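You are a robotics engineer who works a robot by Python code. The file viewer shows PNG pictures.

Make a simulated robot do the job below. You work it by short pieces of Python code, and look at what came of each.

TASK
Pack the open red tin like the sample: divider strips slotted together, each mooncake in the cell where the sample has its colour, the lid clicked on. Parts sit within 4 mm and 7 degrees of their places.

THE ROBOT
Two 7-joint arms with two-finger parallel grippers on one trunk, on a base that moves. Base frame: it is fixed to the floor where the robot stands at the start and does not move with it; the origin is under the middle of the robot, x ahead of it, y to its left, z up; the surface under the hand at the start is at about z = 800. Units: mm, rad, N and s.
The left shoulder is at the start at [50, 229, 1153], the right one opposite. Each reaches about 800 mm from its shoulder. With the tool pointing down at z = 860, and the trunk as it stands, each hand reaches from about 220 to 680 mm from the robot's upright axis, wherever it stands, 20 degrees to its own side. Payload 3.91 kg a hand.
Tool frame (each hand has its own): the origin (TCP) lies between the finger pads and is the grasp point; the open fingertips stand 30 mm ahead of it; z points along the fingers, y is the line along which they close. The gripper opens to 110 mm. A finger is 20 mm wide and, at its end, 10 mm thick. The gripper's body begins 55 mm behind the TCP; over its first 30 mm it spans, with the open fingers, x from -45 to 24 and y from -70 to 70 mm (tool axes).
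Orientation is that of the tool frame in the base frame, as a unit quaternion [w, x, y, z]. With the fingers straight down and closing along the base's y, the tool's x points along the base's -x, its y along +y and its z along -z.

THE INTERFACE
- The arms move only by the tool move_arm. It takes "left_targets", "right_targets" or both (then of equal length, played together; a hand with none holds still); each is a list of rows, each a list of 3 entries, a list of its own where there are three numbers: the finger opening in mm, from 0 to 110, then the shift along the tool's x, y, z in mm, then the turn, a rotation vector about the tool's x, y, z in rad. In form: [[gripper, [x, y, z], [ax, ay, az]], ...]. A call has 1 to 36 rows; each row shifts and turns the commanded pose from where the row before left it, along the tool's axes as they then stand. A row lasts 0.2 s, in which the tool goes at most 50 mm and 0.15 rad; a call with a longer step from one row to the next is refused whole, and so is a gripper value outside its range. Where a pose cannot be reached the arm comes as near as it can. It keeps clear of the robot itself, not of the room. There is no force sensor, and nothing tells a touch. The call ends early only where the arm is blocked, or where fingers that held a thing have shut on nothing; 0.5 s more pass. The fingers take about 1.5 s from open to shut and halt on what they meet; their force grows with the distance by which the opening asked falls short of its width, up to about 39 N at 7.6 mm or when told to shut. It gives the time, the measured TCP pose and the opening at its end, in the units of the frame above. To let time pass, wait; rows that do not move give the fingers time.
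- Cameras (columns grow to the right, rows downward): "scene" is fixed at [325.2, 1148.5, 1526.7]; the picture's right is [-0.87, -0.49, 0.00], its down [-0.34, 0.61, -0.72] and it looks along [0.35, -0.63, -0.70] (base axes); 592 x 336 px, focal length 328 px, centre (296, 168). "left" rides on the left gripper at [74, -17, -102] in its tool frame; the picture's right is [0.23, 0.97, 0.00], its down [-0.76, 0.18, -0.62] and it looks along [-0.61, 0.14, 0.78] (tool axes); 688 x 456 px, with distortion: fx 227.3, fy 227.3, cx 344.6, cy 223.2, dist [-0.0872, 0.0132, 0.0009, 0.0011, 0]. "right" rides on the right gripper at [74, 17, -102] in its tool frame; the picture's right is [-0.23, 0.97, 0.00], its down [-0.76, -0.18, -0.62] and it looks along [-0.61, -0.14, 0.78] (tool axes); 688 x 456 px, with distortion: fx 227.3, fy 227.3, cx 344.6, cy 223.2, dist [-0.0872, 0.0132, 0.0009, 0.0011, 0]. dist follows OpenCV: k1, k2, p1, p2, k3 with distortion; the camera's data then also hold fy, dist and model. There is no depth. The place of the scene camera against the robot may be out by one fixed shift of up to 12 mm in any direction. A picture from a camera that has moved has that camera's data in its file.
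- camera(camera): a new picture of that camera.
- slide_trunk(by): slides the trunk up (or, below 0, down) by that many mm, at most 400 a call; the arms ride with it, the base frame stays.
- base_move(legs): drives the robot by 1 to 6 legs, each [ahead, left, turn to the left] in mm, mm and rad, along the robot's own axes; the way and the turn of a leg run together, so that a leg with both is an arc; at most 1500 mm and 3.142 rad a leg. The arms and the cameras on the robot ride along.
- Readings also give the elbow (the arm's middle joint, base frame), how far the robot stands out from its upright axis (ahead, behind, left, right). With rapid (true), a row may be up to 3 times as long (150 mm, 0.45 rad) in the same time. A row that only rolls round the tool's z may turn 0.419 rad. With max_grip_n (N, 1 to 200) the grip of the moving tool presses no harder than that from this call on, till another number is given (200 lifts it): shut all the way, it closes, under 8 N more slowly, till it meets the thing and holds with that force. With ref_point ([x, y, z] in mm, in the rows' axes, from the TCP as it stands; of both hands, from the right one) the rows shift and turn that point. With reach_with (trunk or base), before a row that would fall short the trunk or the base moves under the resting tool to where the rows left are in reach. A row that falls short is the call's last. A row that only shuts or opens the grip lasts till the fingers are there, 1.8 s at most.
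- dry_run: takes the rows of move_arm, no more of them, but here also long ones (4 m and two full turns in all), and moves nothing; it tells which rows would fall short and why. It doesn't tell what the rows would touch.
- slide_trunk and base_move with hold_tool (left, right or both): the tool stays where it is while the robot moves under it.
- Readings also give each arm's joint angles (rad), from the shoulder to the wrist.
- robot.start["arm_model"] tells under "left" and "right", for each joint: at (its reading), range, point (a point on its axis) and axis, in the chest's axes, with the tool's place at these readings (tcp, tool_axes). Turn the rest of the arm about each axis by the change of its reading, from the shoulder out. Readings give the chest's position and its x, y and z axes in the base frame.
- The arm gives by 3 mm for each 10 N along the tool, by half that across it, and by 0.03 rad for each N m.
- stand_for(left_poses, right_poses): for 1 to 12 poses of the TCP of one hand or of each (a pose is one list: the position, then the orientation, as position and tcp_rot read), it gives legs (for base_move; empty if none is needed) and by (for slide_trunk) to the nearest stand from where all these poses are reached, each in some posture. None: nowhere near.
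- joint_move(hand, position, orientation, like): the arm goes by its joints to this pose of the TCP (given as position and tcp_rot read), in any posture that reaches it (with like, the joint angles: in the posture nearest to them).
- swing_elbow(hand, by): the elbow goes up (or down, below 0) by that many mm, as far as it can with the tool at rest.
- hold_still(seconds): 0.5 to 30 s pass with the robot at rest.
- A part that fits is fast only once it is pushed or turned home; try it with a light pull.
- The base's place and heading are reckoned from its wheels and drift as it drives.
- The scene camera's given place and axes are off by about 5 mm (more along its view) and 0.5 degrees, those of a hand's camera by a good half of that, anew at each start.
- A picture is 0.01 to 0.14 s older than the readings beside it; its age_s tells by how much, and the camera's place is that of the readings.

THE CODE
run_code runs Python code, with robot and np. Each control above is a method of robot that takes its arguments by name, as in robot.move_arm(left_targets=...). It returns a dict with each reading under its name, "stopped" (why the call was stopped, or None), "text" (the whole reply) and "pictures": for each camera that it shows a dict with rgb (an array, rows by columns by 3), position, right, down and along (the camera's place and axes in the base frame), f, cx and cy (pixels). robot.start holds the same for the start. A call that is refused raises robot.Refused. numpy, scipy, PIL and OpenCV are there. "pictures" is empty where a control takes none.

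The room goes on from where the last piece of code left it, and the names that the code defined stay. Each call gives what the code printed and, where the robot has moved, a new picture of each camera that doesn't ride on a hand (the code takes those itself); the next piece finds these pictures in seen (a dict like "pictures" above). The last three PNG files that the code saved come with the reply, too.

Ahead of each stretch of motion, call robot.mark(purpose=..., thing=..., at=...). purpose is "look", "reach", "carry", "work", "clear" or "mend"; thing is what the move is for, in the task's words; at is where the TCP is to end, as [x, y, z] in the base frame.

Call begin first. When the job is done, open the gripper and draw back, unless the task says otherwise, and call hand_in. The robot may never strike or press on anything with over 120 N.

Request:
begin()

```text
The code runs in /workdir/runs/start0.
time: 0.0
left_position: [336.7, 332.9, 1108.7]
left_tcp_rot: [0.0, 0.001, 1.0, 0.0]
left_width: 109.8
left_joint angles: [-0.157, 2.028, 0.443, 2.098, 2.091, -1.559, 0.663]
left_elbow: [86.3, 503.4, 1291.6]
right_position: [491.7, -19.4, 1120.7]
right_tcp_rot: [0.001, 0.0, 1.0, 0.001]
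right_width: 110.1
right_joint angles: [1.749, 0.185, -1.312, 1.278, -1.48, 1.897, -2.011]
right_elbow: [354.6, -265.2, 1214.8]
trunk travel left (down, up): [-373.0, 130.0]
robot x, y, heading: [0.3, -1.4, -0.001]
stands out: [537.0, 295.0, 577.0, 335.0]
chest position: [0.3, 0.5, 1152.9]
chest axes: [[1.0, 0.0, 0.0], [0.0, 1.0, 0.0], [0.0, 0.0, 1.0]]
at 0 s; pictures: scene
```

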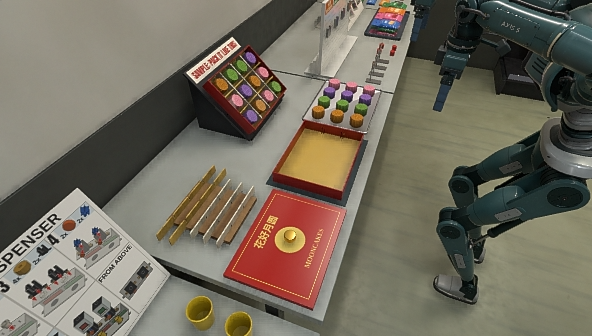

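```python
from PIL import Image
import cv2, json
print(robot.start.keys())
print(robot.start['text'])
print(robot.start['arm_model'])
P={}
for c in ['scene','left','right']:
    r=robot.camera(camera=c)
    p=r['pictures'][c]; P[c]=p
    print(c,{k:v for k,v in p.items() if k!='rgb'})
    im=Image.fromarray(p['rgb']); s=3 if c=='scene' else 2
    im.resize((im.width*s,im.height*s),Image.LANCZOS).save(c+'.png')
```

```text
dict_keys(['stopped', 'text', 'time', 'left_position', 'left_tcp_rot', 'left_width', 'left_joint angles', 'left_elbow', 'right_position', 'right_tcp_rot', 'right_width', 'right_joint angles', 'right_elbow', 'trunk travel left (down, up)', 'robot x, y, heading', 'stands out', 'chest position', 'chest axes', 'pictures', 'arm_model'])
time: 0.0
left_position: [336.7, 332.9, 1108.7]
left_tcp_rot: [0.0, 0.001, 1.0, 0.0]
left_width: 109.8
left_joint angles: [-0.157, 2.028, 0.443, 2.098, 2.091, -1.559, 0.663]
left_elbow: [86.3, 503.4, 1291.6]
right_position: [491.7, -19.4, 1120.7]
right_tcp_rot: [0.001, 0.0, 1.0, 0.001]
right_width: 110.1
right_joint angles: [1.749, 0.185, -1.312, 1.278, -1.48, 1.897, -2.011]
right_elbow: [354.6, -265.2, 1214.8]
trunk travel left (down, up): [-373.0, 130.0]
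robot x, y, heading: [0.3, -1.4, -0.001]
stands out: [537.0, 295.0, 577.0, 335.0]
chest position: [0.3, 0.5, 1152.9]
chest axes: [[1.0, 0.0, 0.0], [0.0, 1.0, 0.0], [0.0, 0.0, 1.0]]
{'left': {'at': [-0.15708, 2.0272, 0.44384, 2.09736, 2.09021, -1.55893, 0.6627], 'range': [[-1.15192, 2.96706], [-0.40143, 2.56563], [-2.56563, 2.56563], [0.03491, 2.51327], [-2.86234, 2.86234], [-2.00713, 2.00713], [-3.00197, 3.00197]], 'point': [[50.0, 164.6, 0.0], [50.0, 229.0, 0.0], [56.4, 312.5, 40.5], [90.4, 503.5, 139.7], [176.9, 458.1, 148.6], [337.8, 332.7, 146.2], [337.8, 332.7, 91.2]], 'axis': [[0.0, -1.0, 0.0], [0.9877, 0.0, -0.1564], [-0.0689, -0.8976, -0.4353], [0.2973, 0.3981, -0.8678], [-0.7887, 0.6147, 0.0118], [-0.6148, -0.7887, -0.0004], [-0.0003, -0.0002, 1.0]], 'slides': [False, False, False, False, False, False, False], 'tcp': [337.8, 332.7, -43.8], 'tool_axes': [[-1.0, -0.0006, -0.0003], [-0.0006, 1.0, 0.0002], [0.0003, 0.0002, -1.0]]}, 'right': {'at': [1.74969, 0.18448, -1.31266, 1.27723, -1.48021, 1.89787, -2.01097], 'range': [[-1.15192, 2.96706], [-0.40143, 2.56563], [-2.56563, 2.56563], [0.03491, 2.51327], [-2.86234, 2.86234], [-2.00713, 2.00713], [-3.00197, 3.00197]], 'point': [[50.0, -164.6, 0.0], [50.0, -229.0, 0.0], [140.0, -246.1, 16.3], [352.5, -266.8, 59.9], [409.0, -193.6, 92.4], [491.3, -18.8, 157.9], [491.3, -18.8, 102.9]], 'axis': [[0.0, -1.0, 0.0], [0.1779, 0.0, -0.984], [0.9674, -0.1834, 0.1749], [-0.2181, -0.2509, 0.9431], [0.4035, 0.8568, 0.3212], [-0.9047, 0.426, 0.0], [0.0, -0.0001, -1.0]], 'slides': [False, False, False, False, False, False, False], 'tcp': [491.3, -18.8, -32.1], 'tool_axes': [[-1.0, 0.0, 0.0], [0.0, 1.0, -0.0001], [0.0, -0.0001, -1.0]]}}
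scene {'position': array([ 325.2, 1148.5, 1526.7]), 'right': array([-0.8739, -0.4861,  0.    ]), 'down': array([-0.3383,  0.6081, -0.7182]), 'along': array([ 0.3491, -0.6276, -0.6959]), 'f': 328.0, 'cx': 296.0, 'cy': 168.0, 'age_s': 0.034}
left {'position': array([ 264.6,  315.5, 1213.1]), 'right': array([-2.260e-01,  9.741e-01, -5.000e-04]), 'down': array([0.761 , 0.1768, 0.6242]), 'along': array([ 0.6082,  0.1408, -0.7812]), 'f': 227.3, 'cx': 344.6, 'cy': 223.2, 'fy': 227.3, 'dist': array([-0.0872,  0.0132,  0.0009,  0.0011,  0.    ]), 'model': 'radial', 'age_s': 0.026}
right {'position': array([ 418.6,   -1.7, 1222.7]), 'right': array([ 0.2252,  0.9744, -0.0011]), 'down': array([ 0.7624, -0.1755,  0.6228]), 'along': array([ 0.6066, -0.1411, -0.7824]), 'f': 227.3, 'cx': 344.6, 'cy': 223.2, 'fy': 227.3, 'dist': array([-0.0872,  0.0132,  0.0009,  0.0011,  0.    ]), 'model': 'radial', 'age_s': 0.019}
at 0 s; pictures: scene.png, left.png, right.png
```

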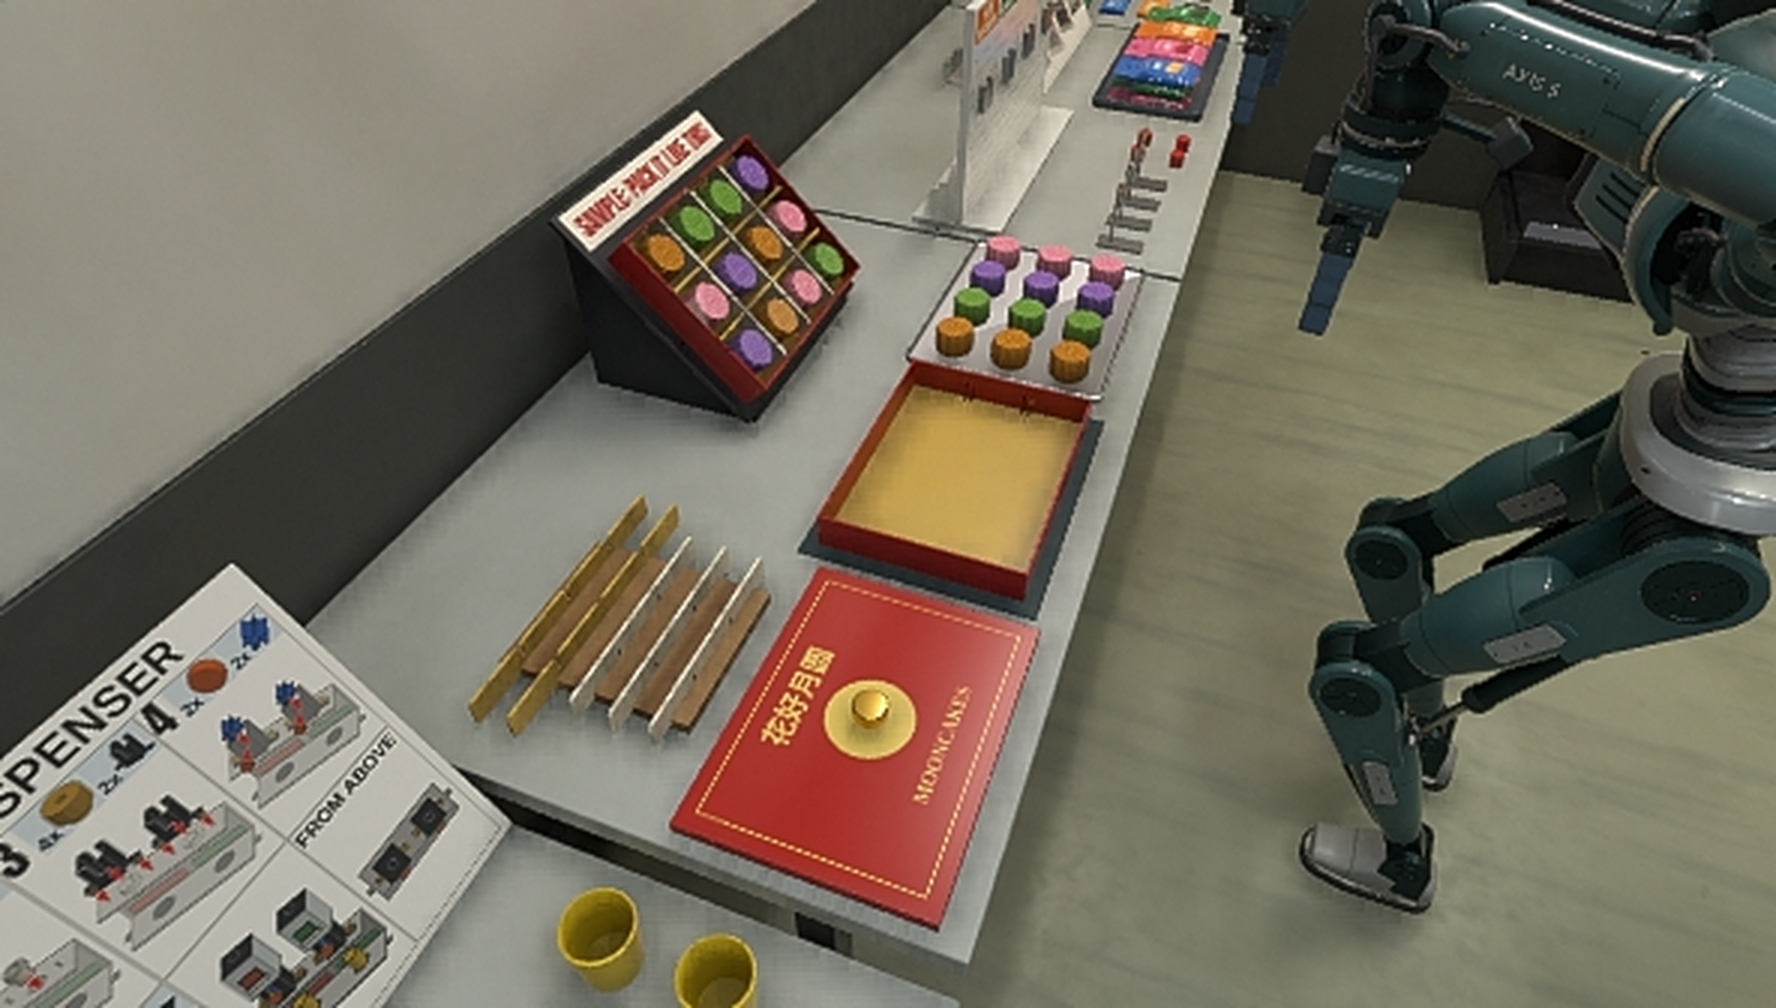

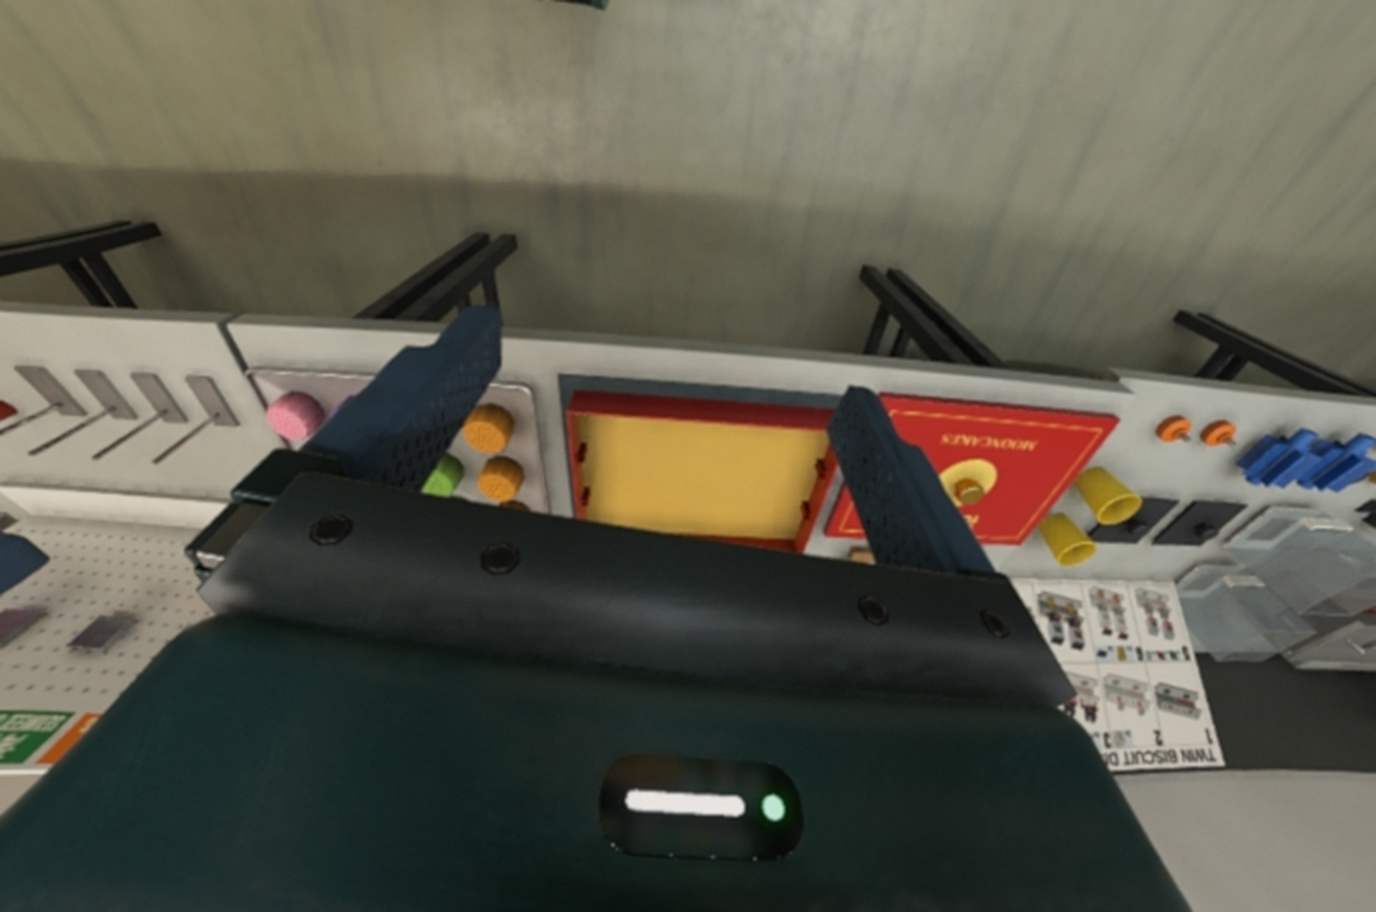

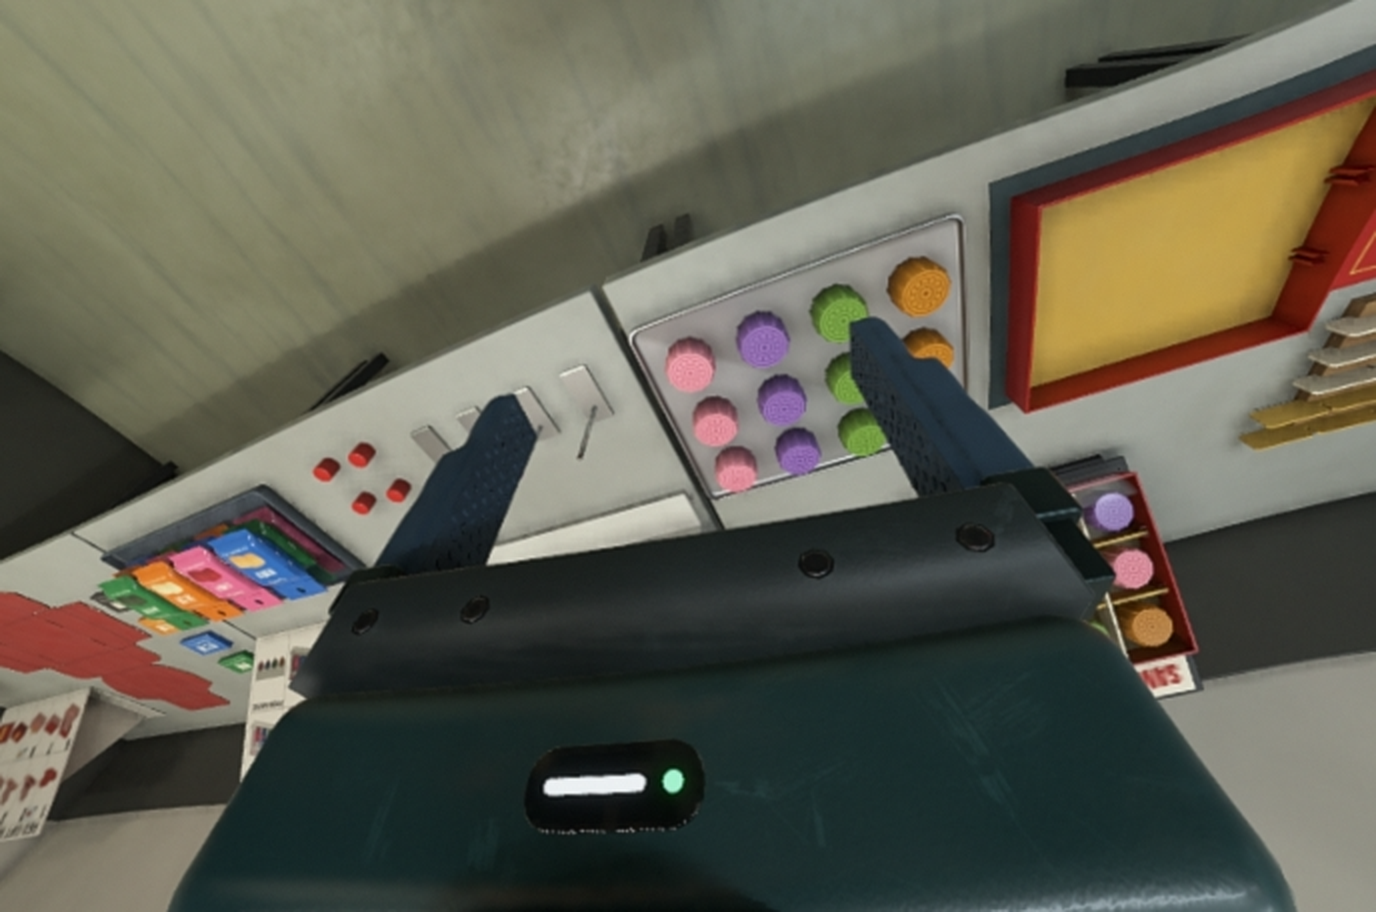

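```python
from scipy.spatial.transform import Rotation as Rot
from PIL import ImageDraw
def camR(p):
    R=np.array([p['right'],p['down'],p['along']],float)
    u,s,vt=np.linalg.svd(R); return u@vt
def proj(p,X):
    X=np.asarray(X,float); sh=X.shape[:-1]
    c=(X.reshape(-1,3)-p['position'])@camR(p).T
    x=c[:,0]/c[:,2]; y=c[:,1]/c[:,2]
    if 'dist' in p:
        k1,k2,p1,p2,k3=p['dist']; r2=x*x+y*y
        d=1+k1*r2+k2*r2*r2+k3*r2**3
        x,y=x*d+2*p1*x*y+p2*(r2+2*x*x), y*d+p1*(r2+2*y*y)+2*p2*x*y
    o=np.stack([p['f']*x+p['cx'],p.get('fy',p['f'])*y+p['cy']],-1)
    o[c[:,2]<1]=-1e4
    return o.reshape(sh+(2,))
def ray(p,u,v):
    if 'dist' in p:
        K=np.array([[p['f'],0,p['cx']],[0,p['fy'],p['cy']],[0,0,1]])
        x,y=cv2.undistortPointsIter(np.array([[[u,v]]],float),K,np.array(p['dist']),None,None,(3,100,1e-9))[0,0]
    else: x,y=(u-p['cx'])/p['f'],(v-p['cy'])/p['f']
    d=camR(p).T@np.array([x,y,1]); return d/np.linalg.norm(d)
def hit(p,u,v,z):
    d=ray(p,u,v); return p['position']+d*(z-p['position'][2])/d[2]
def tri(obs):
    A=np.zeros((3,3));b=np.zeros(3)
    for p,u,v in obs:
        d=ray(p,u,v);M=np.eye(3)-np.outer(d,d);A+=M;b+=M@p['position']
    X=np.linalg.solve(A,b)
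    return X,[np.round(proj(p,X)-[u,v],1) for p,u,v in obs]
def crop(p,u0,v0,u1,v1,s,name,grid=10,pts=None):
    im=Image.fromarray(p['rgb'][v0:v1,u0:u1]).resize(((u1-u0)*s,(v1-v0)*s),Image.BICUBIC)
    d=ImageDraw.Draw(im)
    if grid:
        for u in range((u0//grid+1)*grid,u1,grid):
            x=(u-u0+.5)*s; d.line([x,0,x,6],fill='cyan'); d.text((x+2,6),str(u),fill='cyan')
        for v in range((v0//grid+1)*grid,v1,grid):
            y=(v-v0+.5)*s; d.line([0,y,6,y],fill='cyan'); d.text((8,y-5),str(v),fill='cyan')
    if pts is not None:
        for L in pts:
            L=np.atleast_2d(np.array(L,float))
            if len(L)>1:
                L=np.concatenate([np.linspace(L[i],L[i+1],12) for i in range(len(L)-1)])
            q=(proj(p,L)-[u0-.5,v0-.5])*s
            if len(q)>1: d.line([tuple(a) for a in q],fill='cyan')
            else: d.ellipse([q[0,0]-2,q[0,1]-2,q[0,0]+2,q[0,1]+2],outline='cyan')
    im.save(name); return im
def ortho(p,z,x0,x1,y0,y1,s,name=None,grid=50):
    # picture up = +x, left=+y
    xs=x1-(np.arange(int((x1-x0)*s))+.5)/s; ys=y1-(np.arange(int((y1-y0)*s))+.5)/s
    X,Y=np.meshgrid(xs,ys,indexing='ij')
    q=proj(p,np.stack([X,Y,np.full_like(X,z)],-1)).astype(np.float32)
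    o=cv2.remap(p['rgb'],q[...,0],q[...,1],cv2.INTER_CUBIC)
    im=Image.fromarray(o); d=ImageDraw.Draw(im)
    if grid:
        for x in range((int(x0)//grid+1)*grid,int(x1),grid):
            d.text((2,(x1-x)*s-5),str(x),fill='cyan')
            for y in range((int(y0)//grid+1)*grid,int(y1),grid):
                a,b=(y1-y)*s,(x1-x)*s; d.line([a-3,b,a+3,b],fill='cyan'); d.line([a,b-3,a,b+3],fill='cyan')
        for y in range((int(y0)//grid+1)*grid,int(y1),grid): d.text(((y1-y)*s-8,2),str(y),fill='cyan')
    if name: im.save(name)
    return im
def avg(c,n=8):
    ps=[robot.camera(camera=c)['pictures'][c] for i in range(n)]
    p=dict(ps[-1]); p['rgb']=np.mean([q['rgb'].astype(float) for q in ps],0).round().astype(np.uint8); 
    return p
S0=avg('scene'); L0=avg('left'); R0=avg('right')
print(np.std(S0['rgb'].astype(float)-P['scene']['rgb']))
crop(S0,175,25,395,215,6,'a.png')
crop(S0,140,150,360,320,6,'b.png')
ortho(S0,800,380,1050,-150,900,1.4,'c.png')
```

```text
0.8773170221502415
at 0 s; pictures: a.png, b.png, c.png
```

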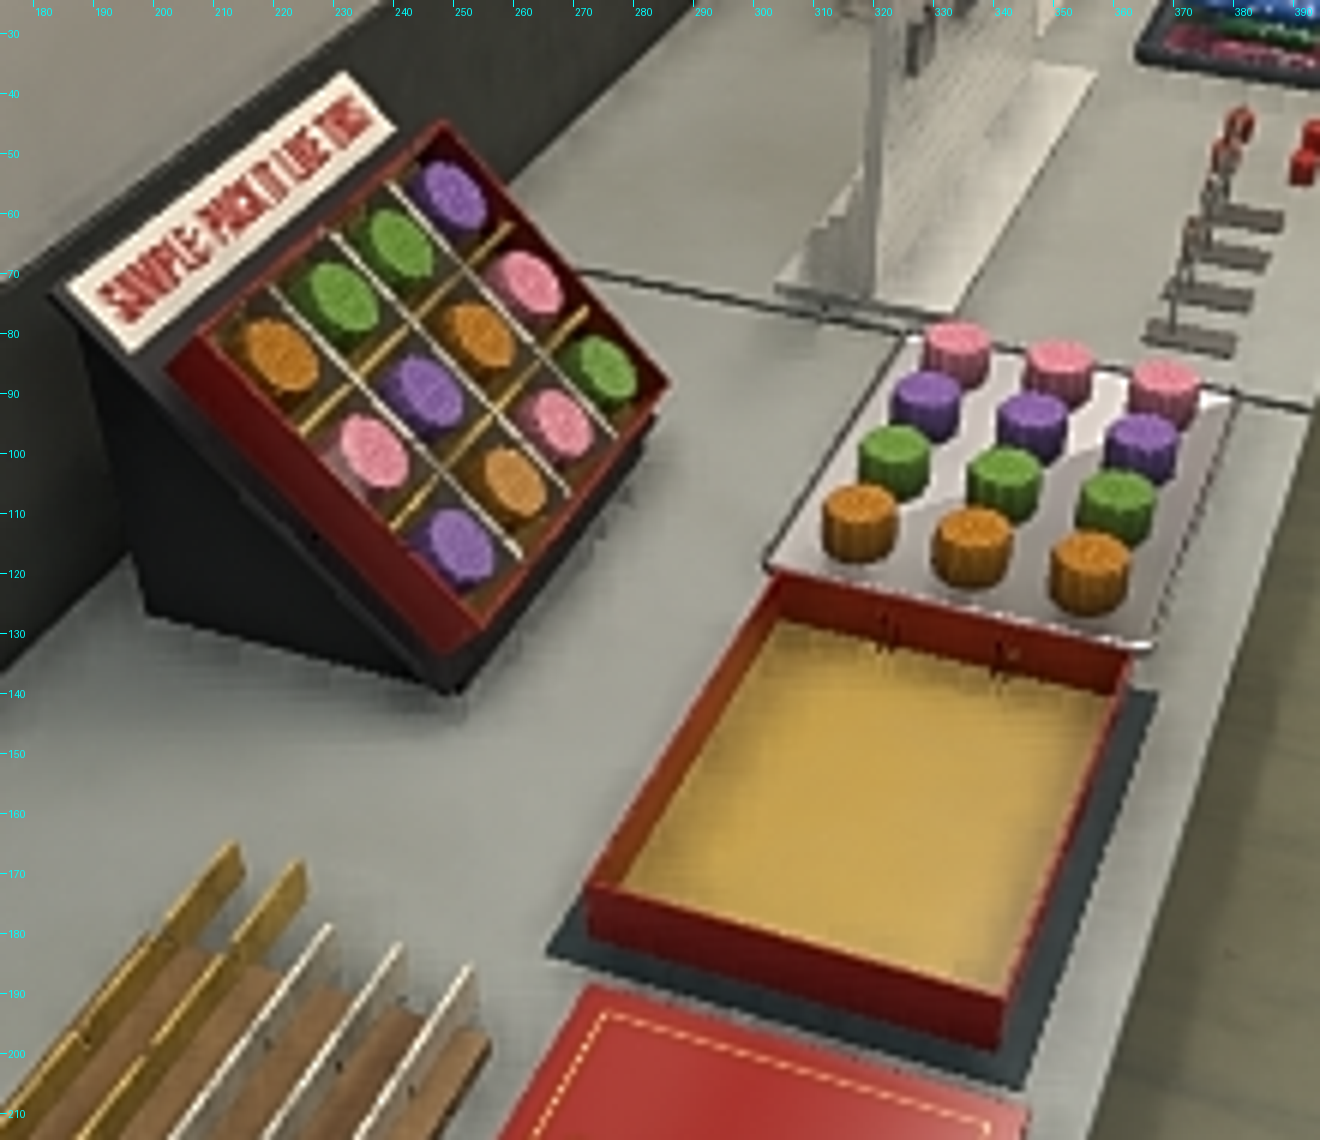

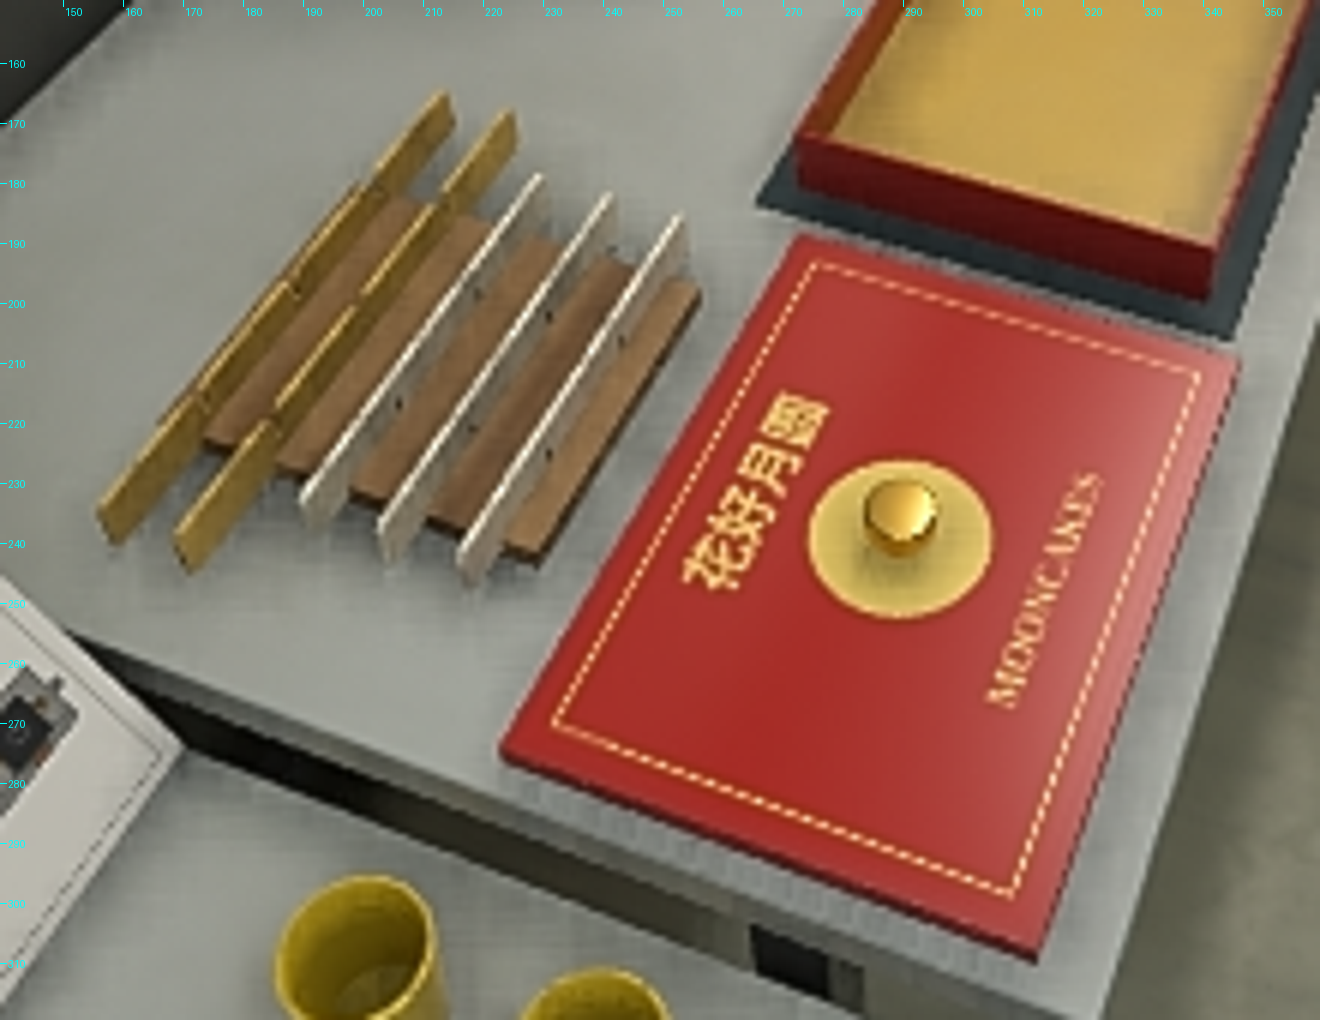

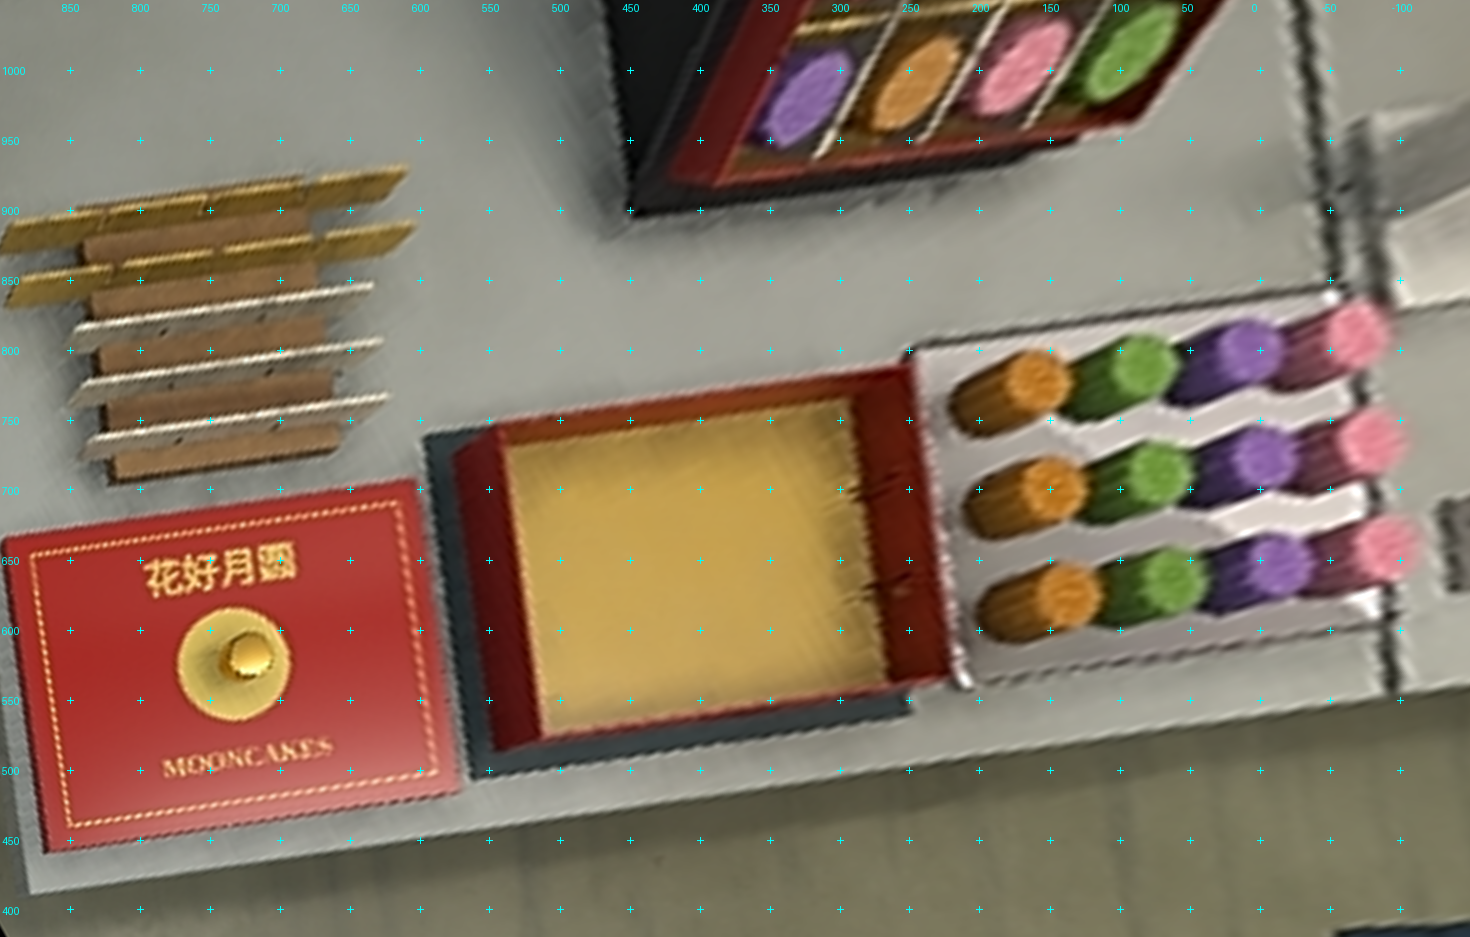

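```python
crop(L0,220,170,590,300,4,'a.png')
crop(R0,300,20,688,260,4,'b.png')
ortho(R0,800,380,1050,-150,900,1.4,'c.png')
```

```text
at 0 s; pictures: a.png, b.png, c.png
```

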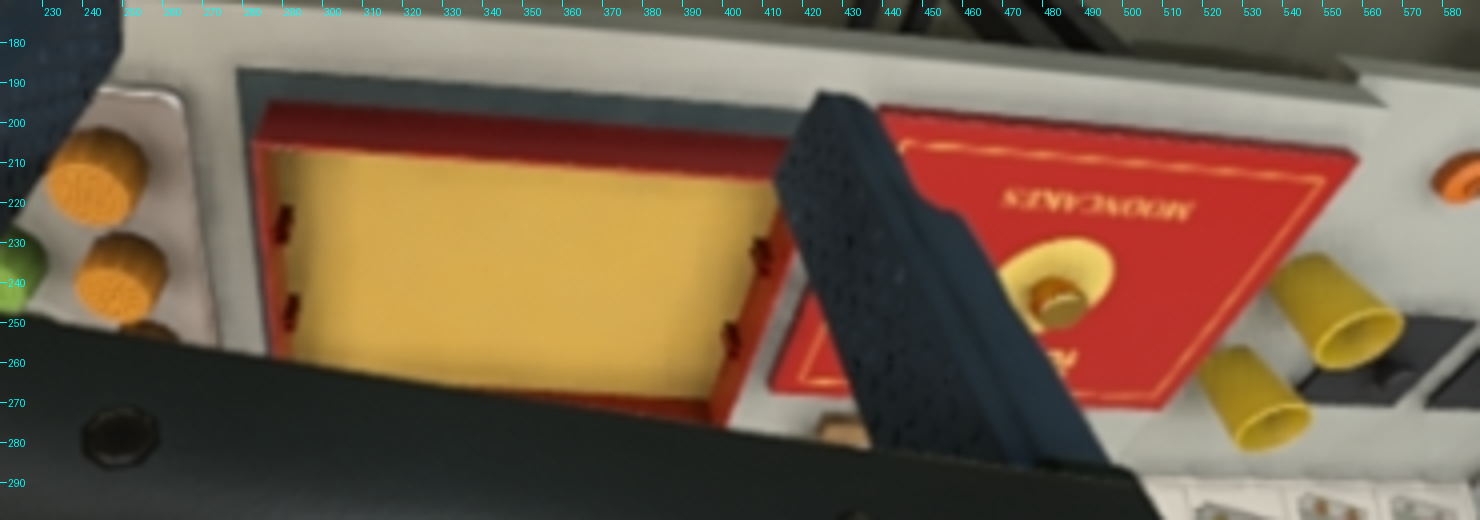

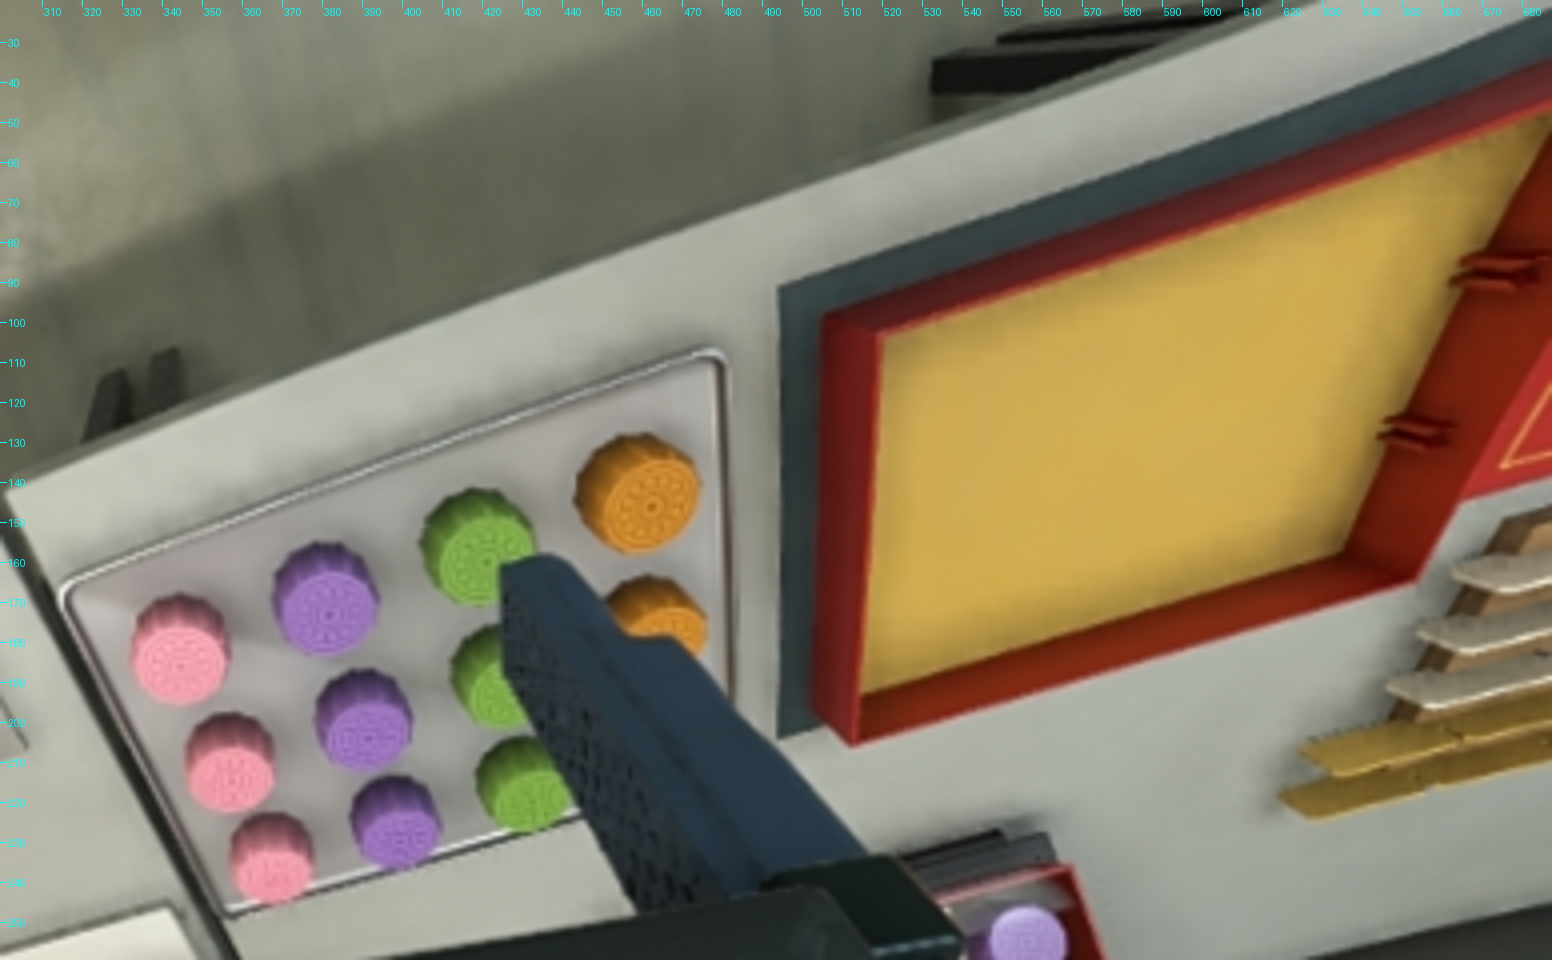

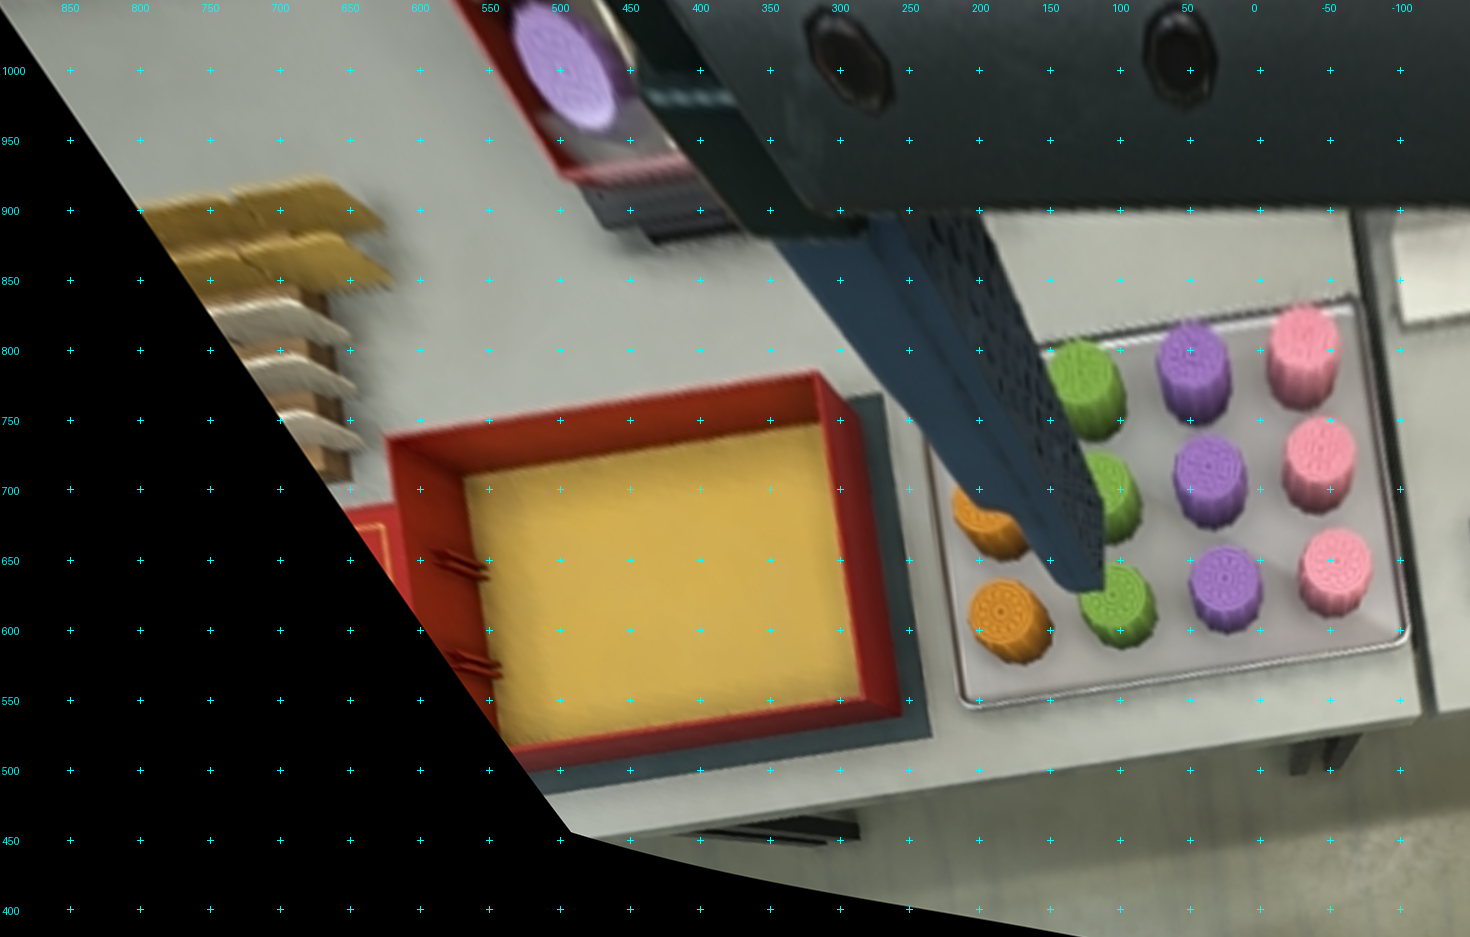

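```python
np.set_printoptions(precision=1,suppress=True,linewidth=150)
def t_(n,obs): 
    X,e=tri(obs); print(n,X,e); return X
t_('NR top',[(S0,363,133.7),(R0,519.5,102.5),(L0,283,205)])
t_('NR top',[(R0,519.5,102.5),(L0,283,205)])
t_('NR bot',[(R0,505.3,98.3),(L0,286.5,194.5)])
t_('mat',[(R0,494,91.25),(L0,278.5,186.25)])
t_('mat',[(R0,494,91.25),(L0,278.5,186.25),(S0,367.3,139.8)])
t_('FR top',[(S0,304.2,119.7),(R0,512.5,205.7)])
t_('FL top',[(S0,272,171.8),(R0,654,165)])
t_('cake',[(S0,356.5,116.7),(R0,462.3,146.2),(L0,243.5,216.5)])
t_('cake',[(R0,462.3,146.2),(L0,243.5,216.5)])
t_('knob',[(S0,289.5,234),(L0,485.5,246.5)])
t_('gold far R top',[(S0,213.5,164.8),(R0,628.5,223.5)])
t_('gold near R top',[(S0,224.5,167.8),(R0,634,213)])
t_('gold far R bot',[(S0,215.3,169.8),(R0,619,218.3)])
for n,(u,v) in dict(g1L=(156,235),g1R=(213.5,164.8),g2L=(168.5,239),g2R=(224.5,167.8),w1L=(189.5,233),w1R=(229.5,178.5),w2L=(202.7,238),w2R=(241,181.7),w3L=(216,243),w3R=(252.5,185.3)).items(): print(n,hit(S0,u,v,834))
```

```text
NR top [547.5 258.  829.8] [array([2.8, 0.3]), array([-3.6,  4.7]), array([3.3, 1.6])]
NR top [536.2 253.5 843. ] [array([-0.2, -0.4]), array([0.1, 0.3])]
NR bot [536.5 252.7 803.9] [array([-0.3, -0.5]), array([0.1, 0.5])]
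mat [522.8 233.9 799.3] [array([-0.3, -0.4]), array([0.1, 0.4])]
mat [532.6 236.2 790. ] [array([-2.3,  4.5]), array([1.9, 2.4]), array([3., 1.])]
FR top [762.8 294.3 831.8] [array([1. , 1.2]), array([0.2, 2.5])]
FL top [719.2 577.6 835.5] [array([1.6, 1.6]), array([0. , 3.2])]
cake [606.2 170.6 823. ] [array([2.2, 1. ]), array([-2.4,  2.5]), array([2.1, 2.6])]
cake [596.  169.6 831. ] [array([-0.7, -1.1]), array([0.3, 1.1])]
knob [566.1 739.5 827.5] [array([1.9, 2.1]), array([-1.4,  2.5])]
gold far R top [898.4 632.4 825.2] [array([1.5, 1.9]), array([0.4, 2.9])]
gold near R top [861.7 625.8 825.3] [array([1.3, 1.6]), array([0.3, 2.6])]
gold far R bot [898.9 629.6 801.5] [array([1.4, 1.8]), array([0.3, 2.7])]
g1L [862.1 905.2 834. ]
g1R [900.6 634.4 834. ]
g2L [826.1 898.7 834. ]
g2R [862.9 628.5 834. ]
w1L [792.8 859.9 834. ]
w1R [821.9 657.5 834. ]
w2L [753.9 855.2 834. ]
w2R [784.7 651.6 834. ]
w3L [715.7 850.5 834. ]
w3R [747.3 647.1 834. ]
at 0 s; pictures: none, as the robot has not moved
```

```python
def hity(p,u,v,y):
    d=ray(p,u,v); return p['position']+d*(y-p['position'][1])/d[1]
print('knee L',hity(S0,437,228,110),'knee R',hity(S0,448,183,-110),'waist front',hity(S0,539,143,0),'toe',hit(S0,434,284,20),'chest',hity(S0,524,65,0))
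print('hipL',hity(S0,565,197,170), 'thigh top',hity(S0,530,182,110),hity(S0,490,197,110))
th=np.radians(8.3); A=np.array([np.cos(th),np.sin(th),0]); B=np.array([-np.sin(th),np.cos(th),0]); Z=np.array([0,0,1.])
def ab(X): return np.array([X@A,X@B,X[2]])
def W(a,b,z): return a*A+b*B+z*Z
for u,v in [(240,118),(256,119),(433,134),(447,135)]: print('foot',ab(hit(L0,u,v,20)))
for u,v in [(120,160),(300,172),(400,181),(560,195)]: print('edge',ab(hit(L0,u,v,800)))
crop(S0,400,0,592,320,4,'a.png',pts=[[[0,0,0],[0,0,1300]],[[200,-300,800],[200,300,800]],[[0,0,800],[200,0,800]]])
AM=robot.start['arm_model']
def fk(hand,q):
    m=AM[hand]; R=np.eye(3); t=np.zeros(3); pts=[]
    for i in range(7):
        p=np.array(m['point'][i]); ax=np.array(m['axis'][i]); ax=ax/np.linalg.norm(ax)
        pts.append(R@p+t)
        Ri=Rot.from_rotvec(ax*(q[i]-m['at'][i])).as_matrix()
        t=R@(p-Ri@p)+t; R=R@Ri
    return R@np.array(m['tcp'])+t, R@np.array(m['tool_axes']).T, np.array(pts)
for q4 in [0.035,0.3,0.5,0.7,1,2.5]:
    q=np.array(AM['left']['at']); q[3]=q4; _,_,pts=fk('left',q); print(q4,np.linalg.norm(pts[5]-pts[1]))
def Rdown(yaw):  # yaw 0: tool x along -X
    return Rot.from_euler('z',yaw).as_matrix()@np.diag([-1.,1,-1])
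def quat(R):
    q=Rot.from_matrix(R).as_quat(); return [float(q[3]),float(q[0]),float(q[1]),float(q[2])]
def qR(q): return Rot.from_quat([q[1],q[2],q[3],q[0]]).as_matrix()
def pose(X,R): return [float(x) for x in X]+quat(R)
lp=[pose(W(970,637,845),Rdown(th-np.pi/2)),pose(W(710,316,845),Rdown(th-np.pi/2)),pose(W(675,245,845),Rdown(th)),pose(W(655,650,845),Rdown(th))]
rp=[pose(W(758,-141,845),Rdown(th+np.pi/4)),pose(W(745,421,845),Rdown(th+np.pi/4))]
print(robot.stand_for(left_poses=lp)['text'])
print(robot.stand_for(left_poses=lp,right_poses=rp)['text'])
```

```text
knee L [198.6 110.  342.3] knee R [ 216.4 -110.   415.2] waist front [ 22.5   0.  814.7] toe [106.  169.7  20. ] chest [ 174.1    0.  1059.6]
hipL [-74.8 170.  762.7] thigh top [  9.  110.  731.2] [ 86.9 110.  611.2]
foot [ 623.3 -230.9   20. ]
foot [ 624.1 -148.8   20. ]
foot [624.8 762.4  20. ]
foot [621.6 838.5  20. ]
edge [ 508.2 -174.4  800. ]
edge [514.  202.1 800. ]
edge [517.1 404.6 800. ]
edge [513.3 781.2 800. ]
0.035 610.6379661719176
0.3 609.1669388231543
0.5 600.9790187203931
0.7 586.7880196728489
1 554.572280867416
2.5 230.5541093718945
legs: [[300.0, 300.0, 0.0], [0.0, 0.0, -0.262]]
by: -100.0
legs: [[300.0, 375.0, 0.0]]
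by: -100.0
at 0 s; pictures: scene, a.png
```

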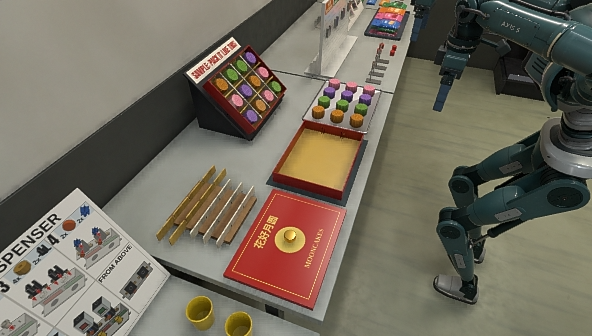

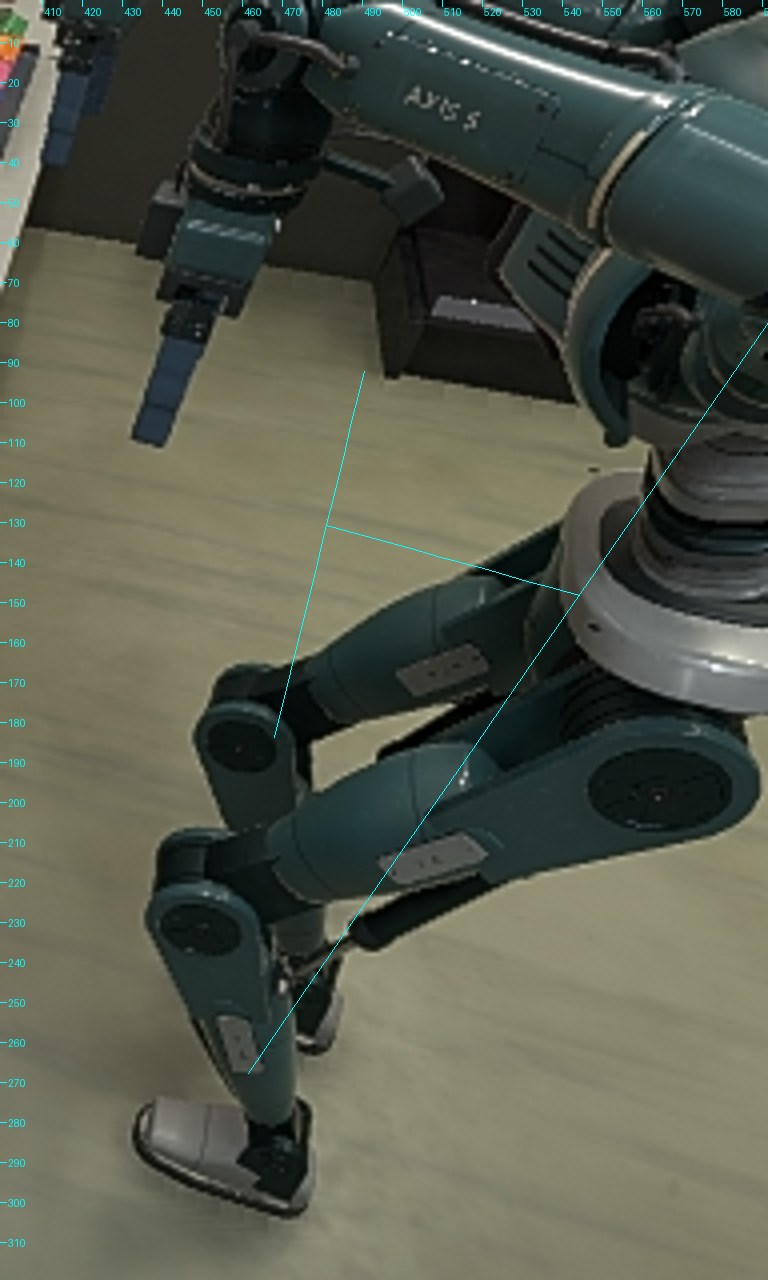

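```python
ST=robot.camera(camera='scene')
def cur(h,st=None):
    st=st or ST
    return np.array(st[h+'_position'],float), qR(st[h+'_tcp_rot'])
print(ST.keys())
ST=robot.start
def rows_from(p,R,seq):
    rows=[]
    for X,Rn,g in seq:
        rows.append([float(g),[float(v) for v in R.T@(X-p)],[float(v) for v in Rot.from_matrix(R.T@Rn).as_rotvec()]]); p,R=X,Rn
    return rows
def Ry(deg): return Rdown(th+np.radians(deg))
def test(h,stand,seq,dz=0):
    off=W(stand[0],stand[1],dz)
    s=[(W(a,b,z)-off,Ry(y),30) for a,b,z,y in seq]
    r=robot.dry_run(**{h+'_targets':rows_from(*cur(h),s)}); print(h,stand,r['text'])
for stand in [(350,300),(330,300)]:
  for y in (-90,90):
    print('yaw',y)
    test('left',stand,[(970,637,950,y),(970,637,845,y),(970,637,920,y),(710,316,920,y),(710,316,845,y),(710,316,920,y),(933,637,920,y),(933,637,845,y),(933,637,920,y),(640,316,920,y),(640,316,845,y),(640,316,920,y),(819,637,845,y),(675,245,920,0),(675,245,845,0),(819,637,920,y),(675,387,920,0),(675,387,845,0),(655,650,920,0),(655,650,845,0),(655,650,920,0),(675,316,920,0)])
  for y in (-45,45):
    test('right',stand,[(614,82,920,y),(614,82,845,y),(614,82,920,y),(745,421,920,y),(745,421,845,y),(605,421,920,y),(605,421,845,y),(605,211,920,y),(605,211,845,y),(614,0,920,y),(614,0,845,y),(614,-141,920,y),(614,-141,845,y),(758,-141,845,y)])
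```

```text
dict_keys(['stopped', 'text', 'taken', 'pictures'])
yaw -90
Traceback (most recent call last):
  File "code6", line 20, in <module>
    test('left',stand,[(970,637,950,y),(970,637,845,y),(970,637,920,y),(710,316,920,y),(710,316,845,y),(710,316,920,y),(933,637,920,y),(933,637,845,y),(933,637,920,y),(640,316,920,y),(640,316,845,y),(640,316,920,y),(819,637,845,y),(675,245,920,0),(675,245,845,0),(819,637,920,y),(675,387,920,0),(675,387,845,0),(655,650,920,0),(655,650,845,0),(655,650,920,0),(675,316,920,0)])
    ~~~~^^^^^^^^^^^^^^^^^^^^^^^^^^^^^^^^^^^^^^^^^^^^^^^^^^^^^^^^^^^^^^^^^^^^^^^^^^^^^^^^^^^^^^^^^^^^^^^^^^^^^^^^^^^^^^^^^^^^^^^^^^^^^^^^^^^^^^^^^^^^^^^^^^^^^^^^^^^^^^^^^^^^^^^^^^^^^^^^^^^^^^^^^^^^^^^^^^^^^^^^^^^^^^^^^^^^^^^^^^^^^^^^^^^^^^^^^^^^^^^^^^^^^^^^^^^^^^^^^^^^^^^^^^^^^^^^^^^^^^^^^^^^^^^^^^^^^^^^^^^^^^^^^^^^^^^^^^^^^^^^^^^^^^^^^^^^^^^^^^^^^^^^^^^^^^^^^^^^^^^^^^^^^^^^
  File "code6", line 16, in test
    r=robot.dry_run(**{h+'_targets':rows_from(*cur(h),s)}); print(h,stand,r['text'])
Refused: row 19 goes too far
at 0 s; pictures: scene
```

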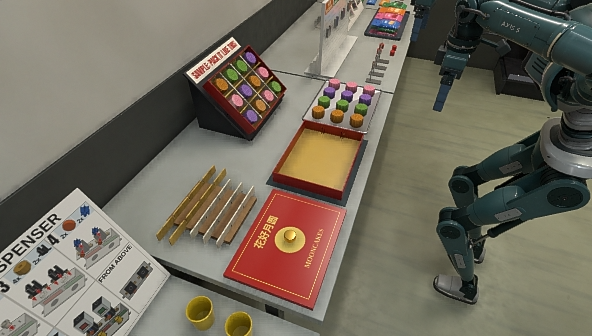

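```python
for stand in [(350,300),(330,280)]:
  for y in (-90,90):
    print('yaw',y)
    test('left',stand,[(970,637,950,y),(970,637,845,y),(970,637,920,y),(710,316,920,y),(710,316,845,y),(640,316,845,y),(640,316,920,y),(819,637,845,y),(675,245,920,0),(675,245,845,0),(675,387,920,0),(675,387,845,0),(655,650,920,0),(655,650,845,0),(655,650,920,0),(675,316,920,0)])
  for y in (-45,45):
    test('right',stand,[(614,82,920,y),(614,82,845,y),(614,82,920,y),(745,421,920,y),(745,421,845,y),(605,421,920,y),(605,421,845,y),(605,211,920,y),(605,211,845,y),(614,0,920,y),(614,0,845,y),(614,-141,920,y),(614,-141,845,y),(758,-141,845,y)])
```

```text
yaw -90
left (350, 300) left hand would fall short: row 2, 3, 4, 5, 6, 7, 8, 9, 10, 11, 12, 16 (row 2: joint 1, 2 at its end (1 is at the shoulder); short by 69.0 mm and 0.0 rad; another posture of the arm reaches the last pose; with reach_with the robot looks for a place from which the rows are in reach)
yaw 90
left (350, 300) left hand would fall short: row 2, 3, 4, 5, 6, 7, 8, 9, 10, 11, 12, 16 (row 2: joint 1, 2 at its end (1 is at the shoulder); short by 66.0 mm and 0.0 rad; another posture of the arm reaches the last pose; with reach_with the robot looks for a place from which the rows are in reach)
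right (350, 300) every row is in reach
right (350, 300) right hand would fall short: row 12, 13, 14 (row 12: joint 3, 7 at its end (1 is at the shoulder); short by 119.0 mm and 0.0 rad; another posture of the arm reaches the last pose; with reach_with the robot looks for a place from which the rows are in reach)
yaw -90
left (330, 280) left hand would fall short: row 1, 2, 3, 4, 5, 6, 7, 9, 10, 11, 12, 16 (row 1: joint 1, 2 at its end (1 is at the shoulder); short by 6.0 mm and 0.017 rad; another posture of the arm reaches the last pose; with reach_with the robot looks for a place from which the rows are in reach)
yaw 90
left (330, 280) left hand would fall short: row 1, 2, 3, 4, 5, 6, 7, 8, 9, 10, 11, 12, 16 (row 1: joint 1, 2 at its end (1 is at the shoulder); short by 5.0 mm and 0.017 rad; another posture of the arm reaches the last pose; with reach_with the robot looks for a place from which the rows are in reach)
right (330, 280) every row is in reach
right (330, 280) right hand would fall short: row 12, 13, 14 (row 12: joint 3, 7 at its end (1 is at the shoulder); short by 103.0 mm and 0.0 rad; another posture of the arm reaches the last pose; with reach_with the robot looks for a place from which the rows are in reach)
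at 0 s; pictures: scene
```

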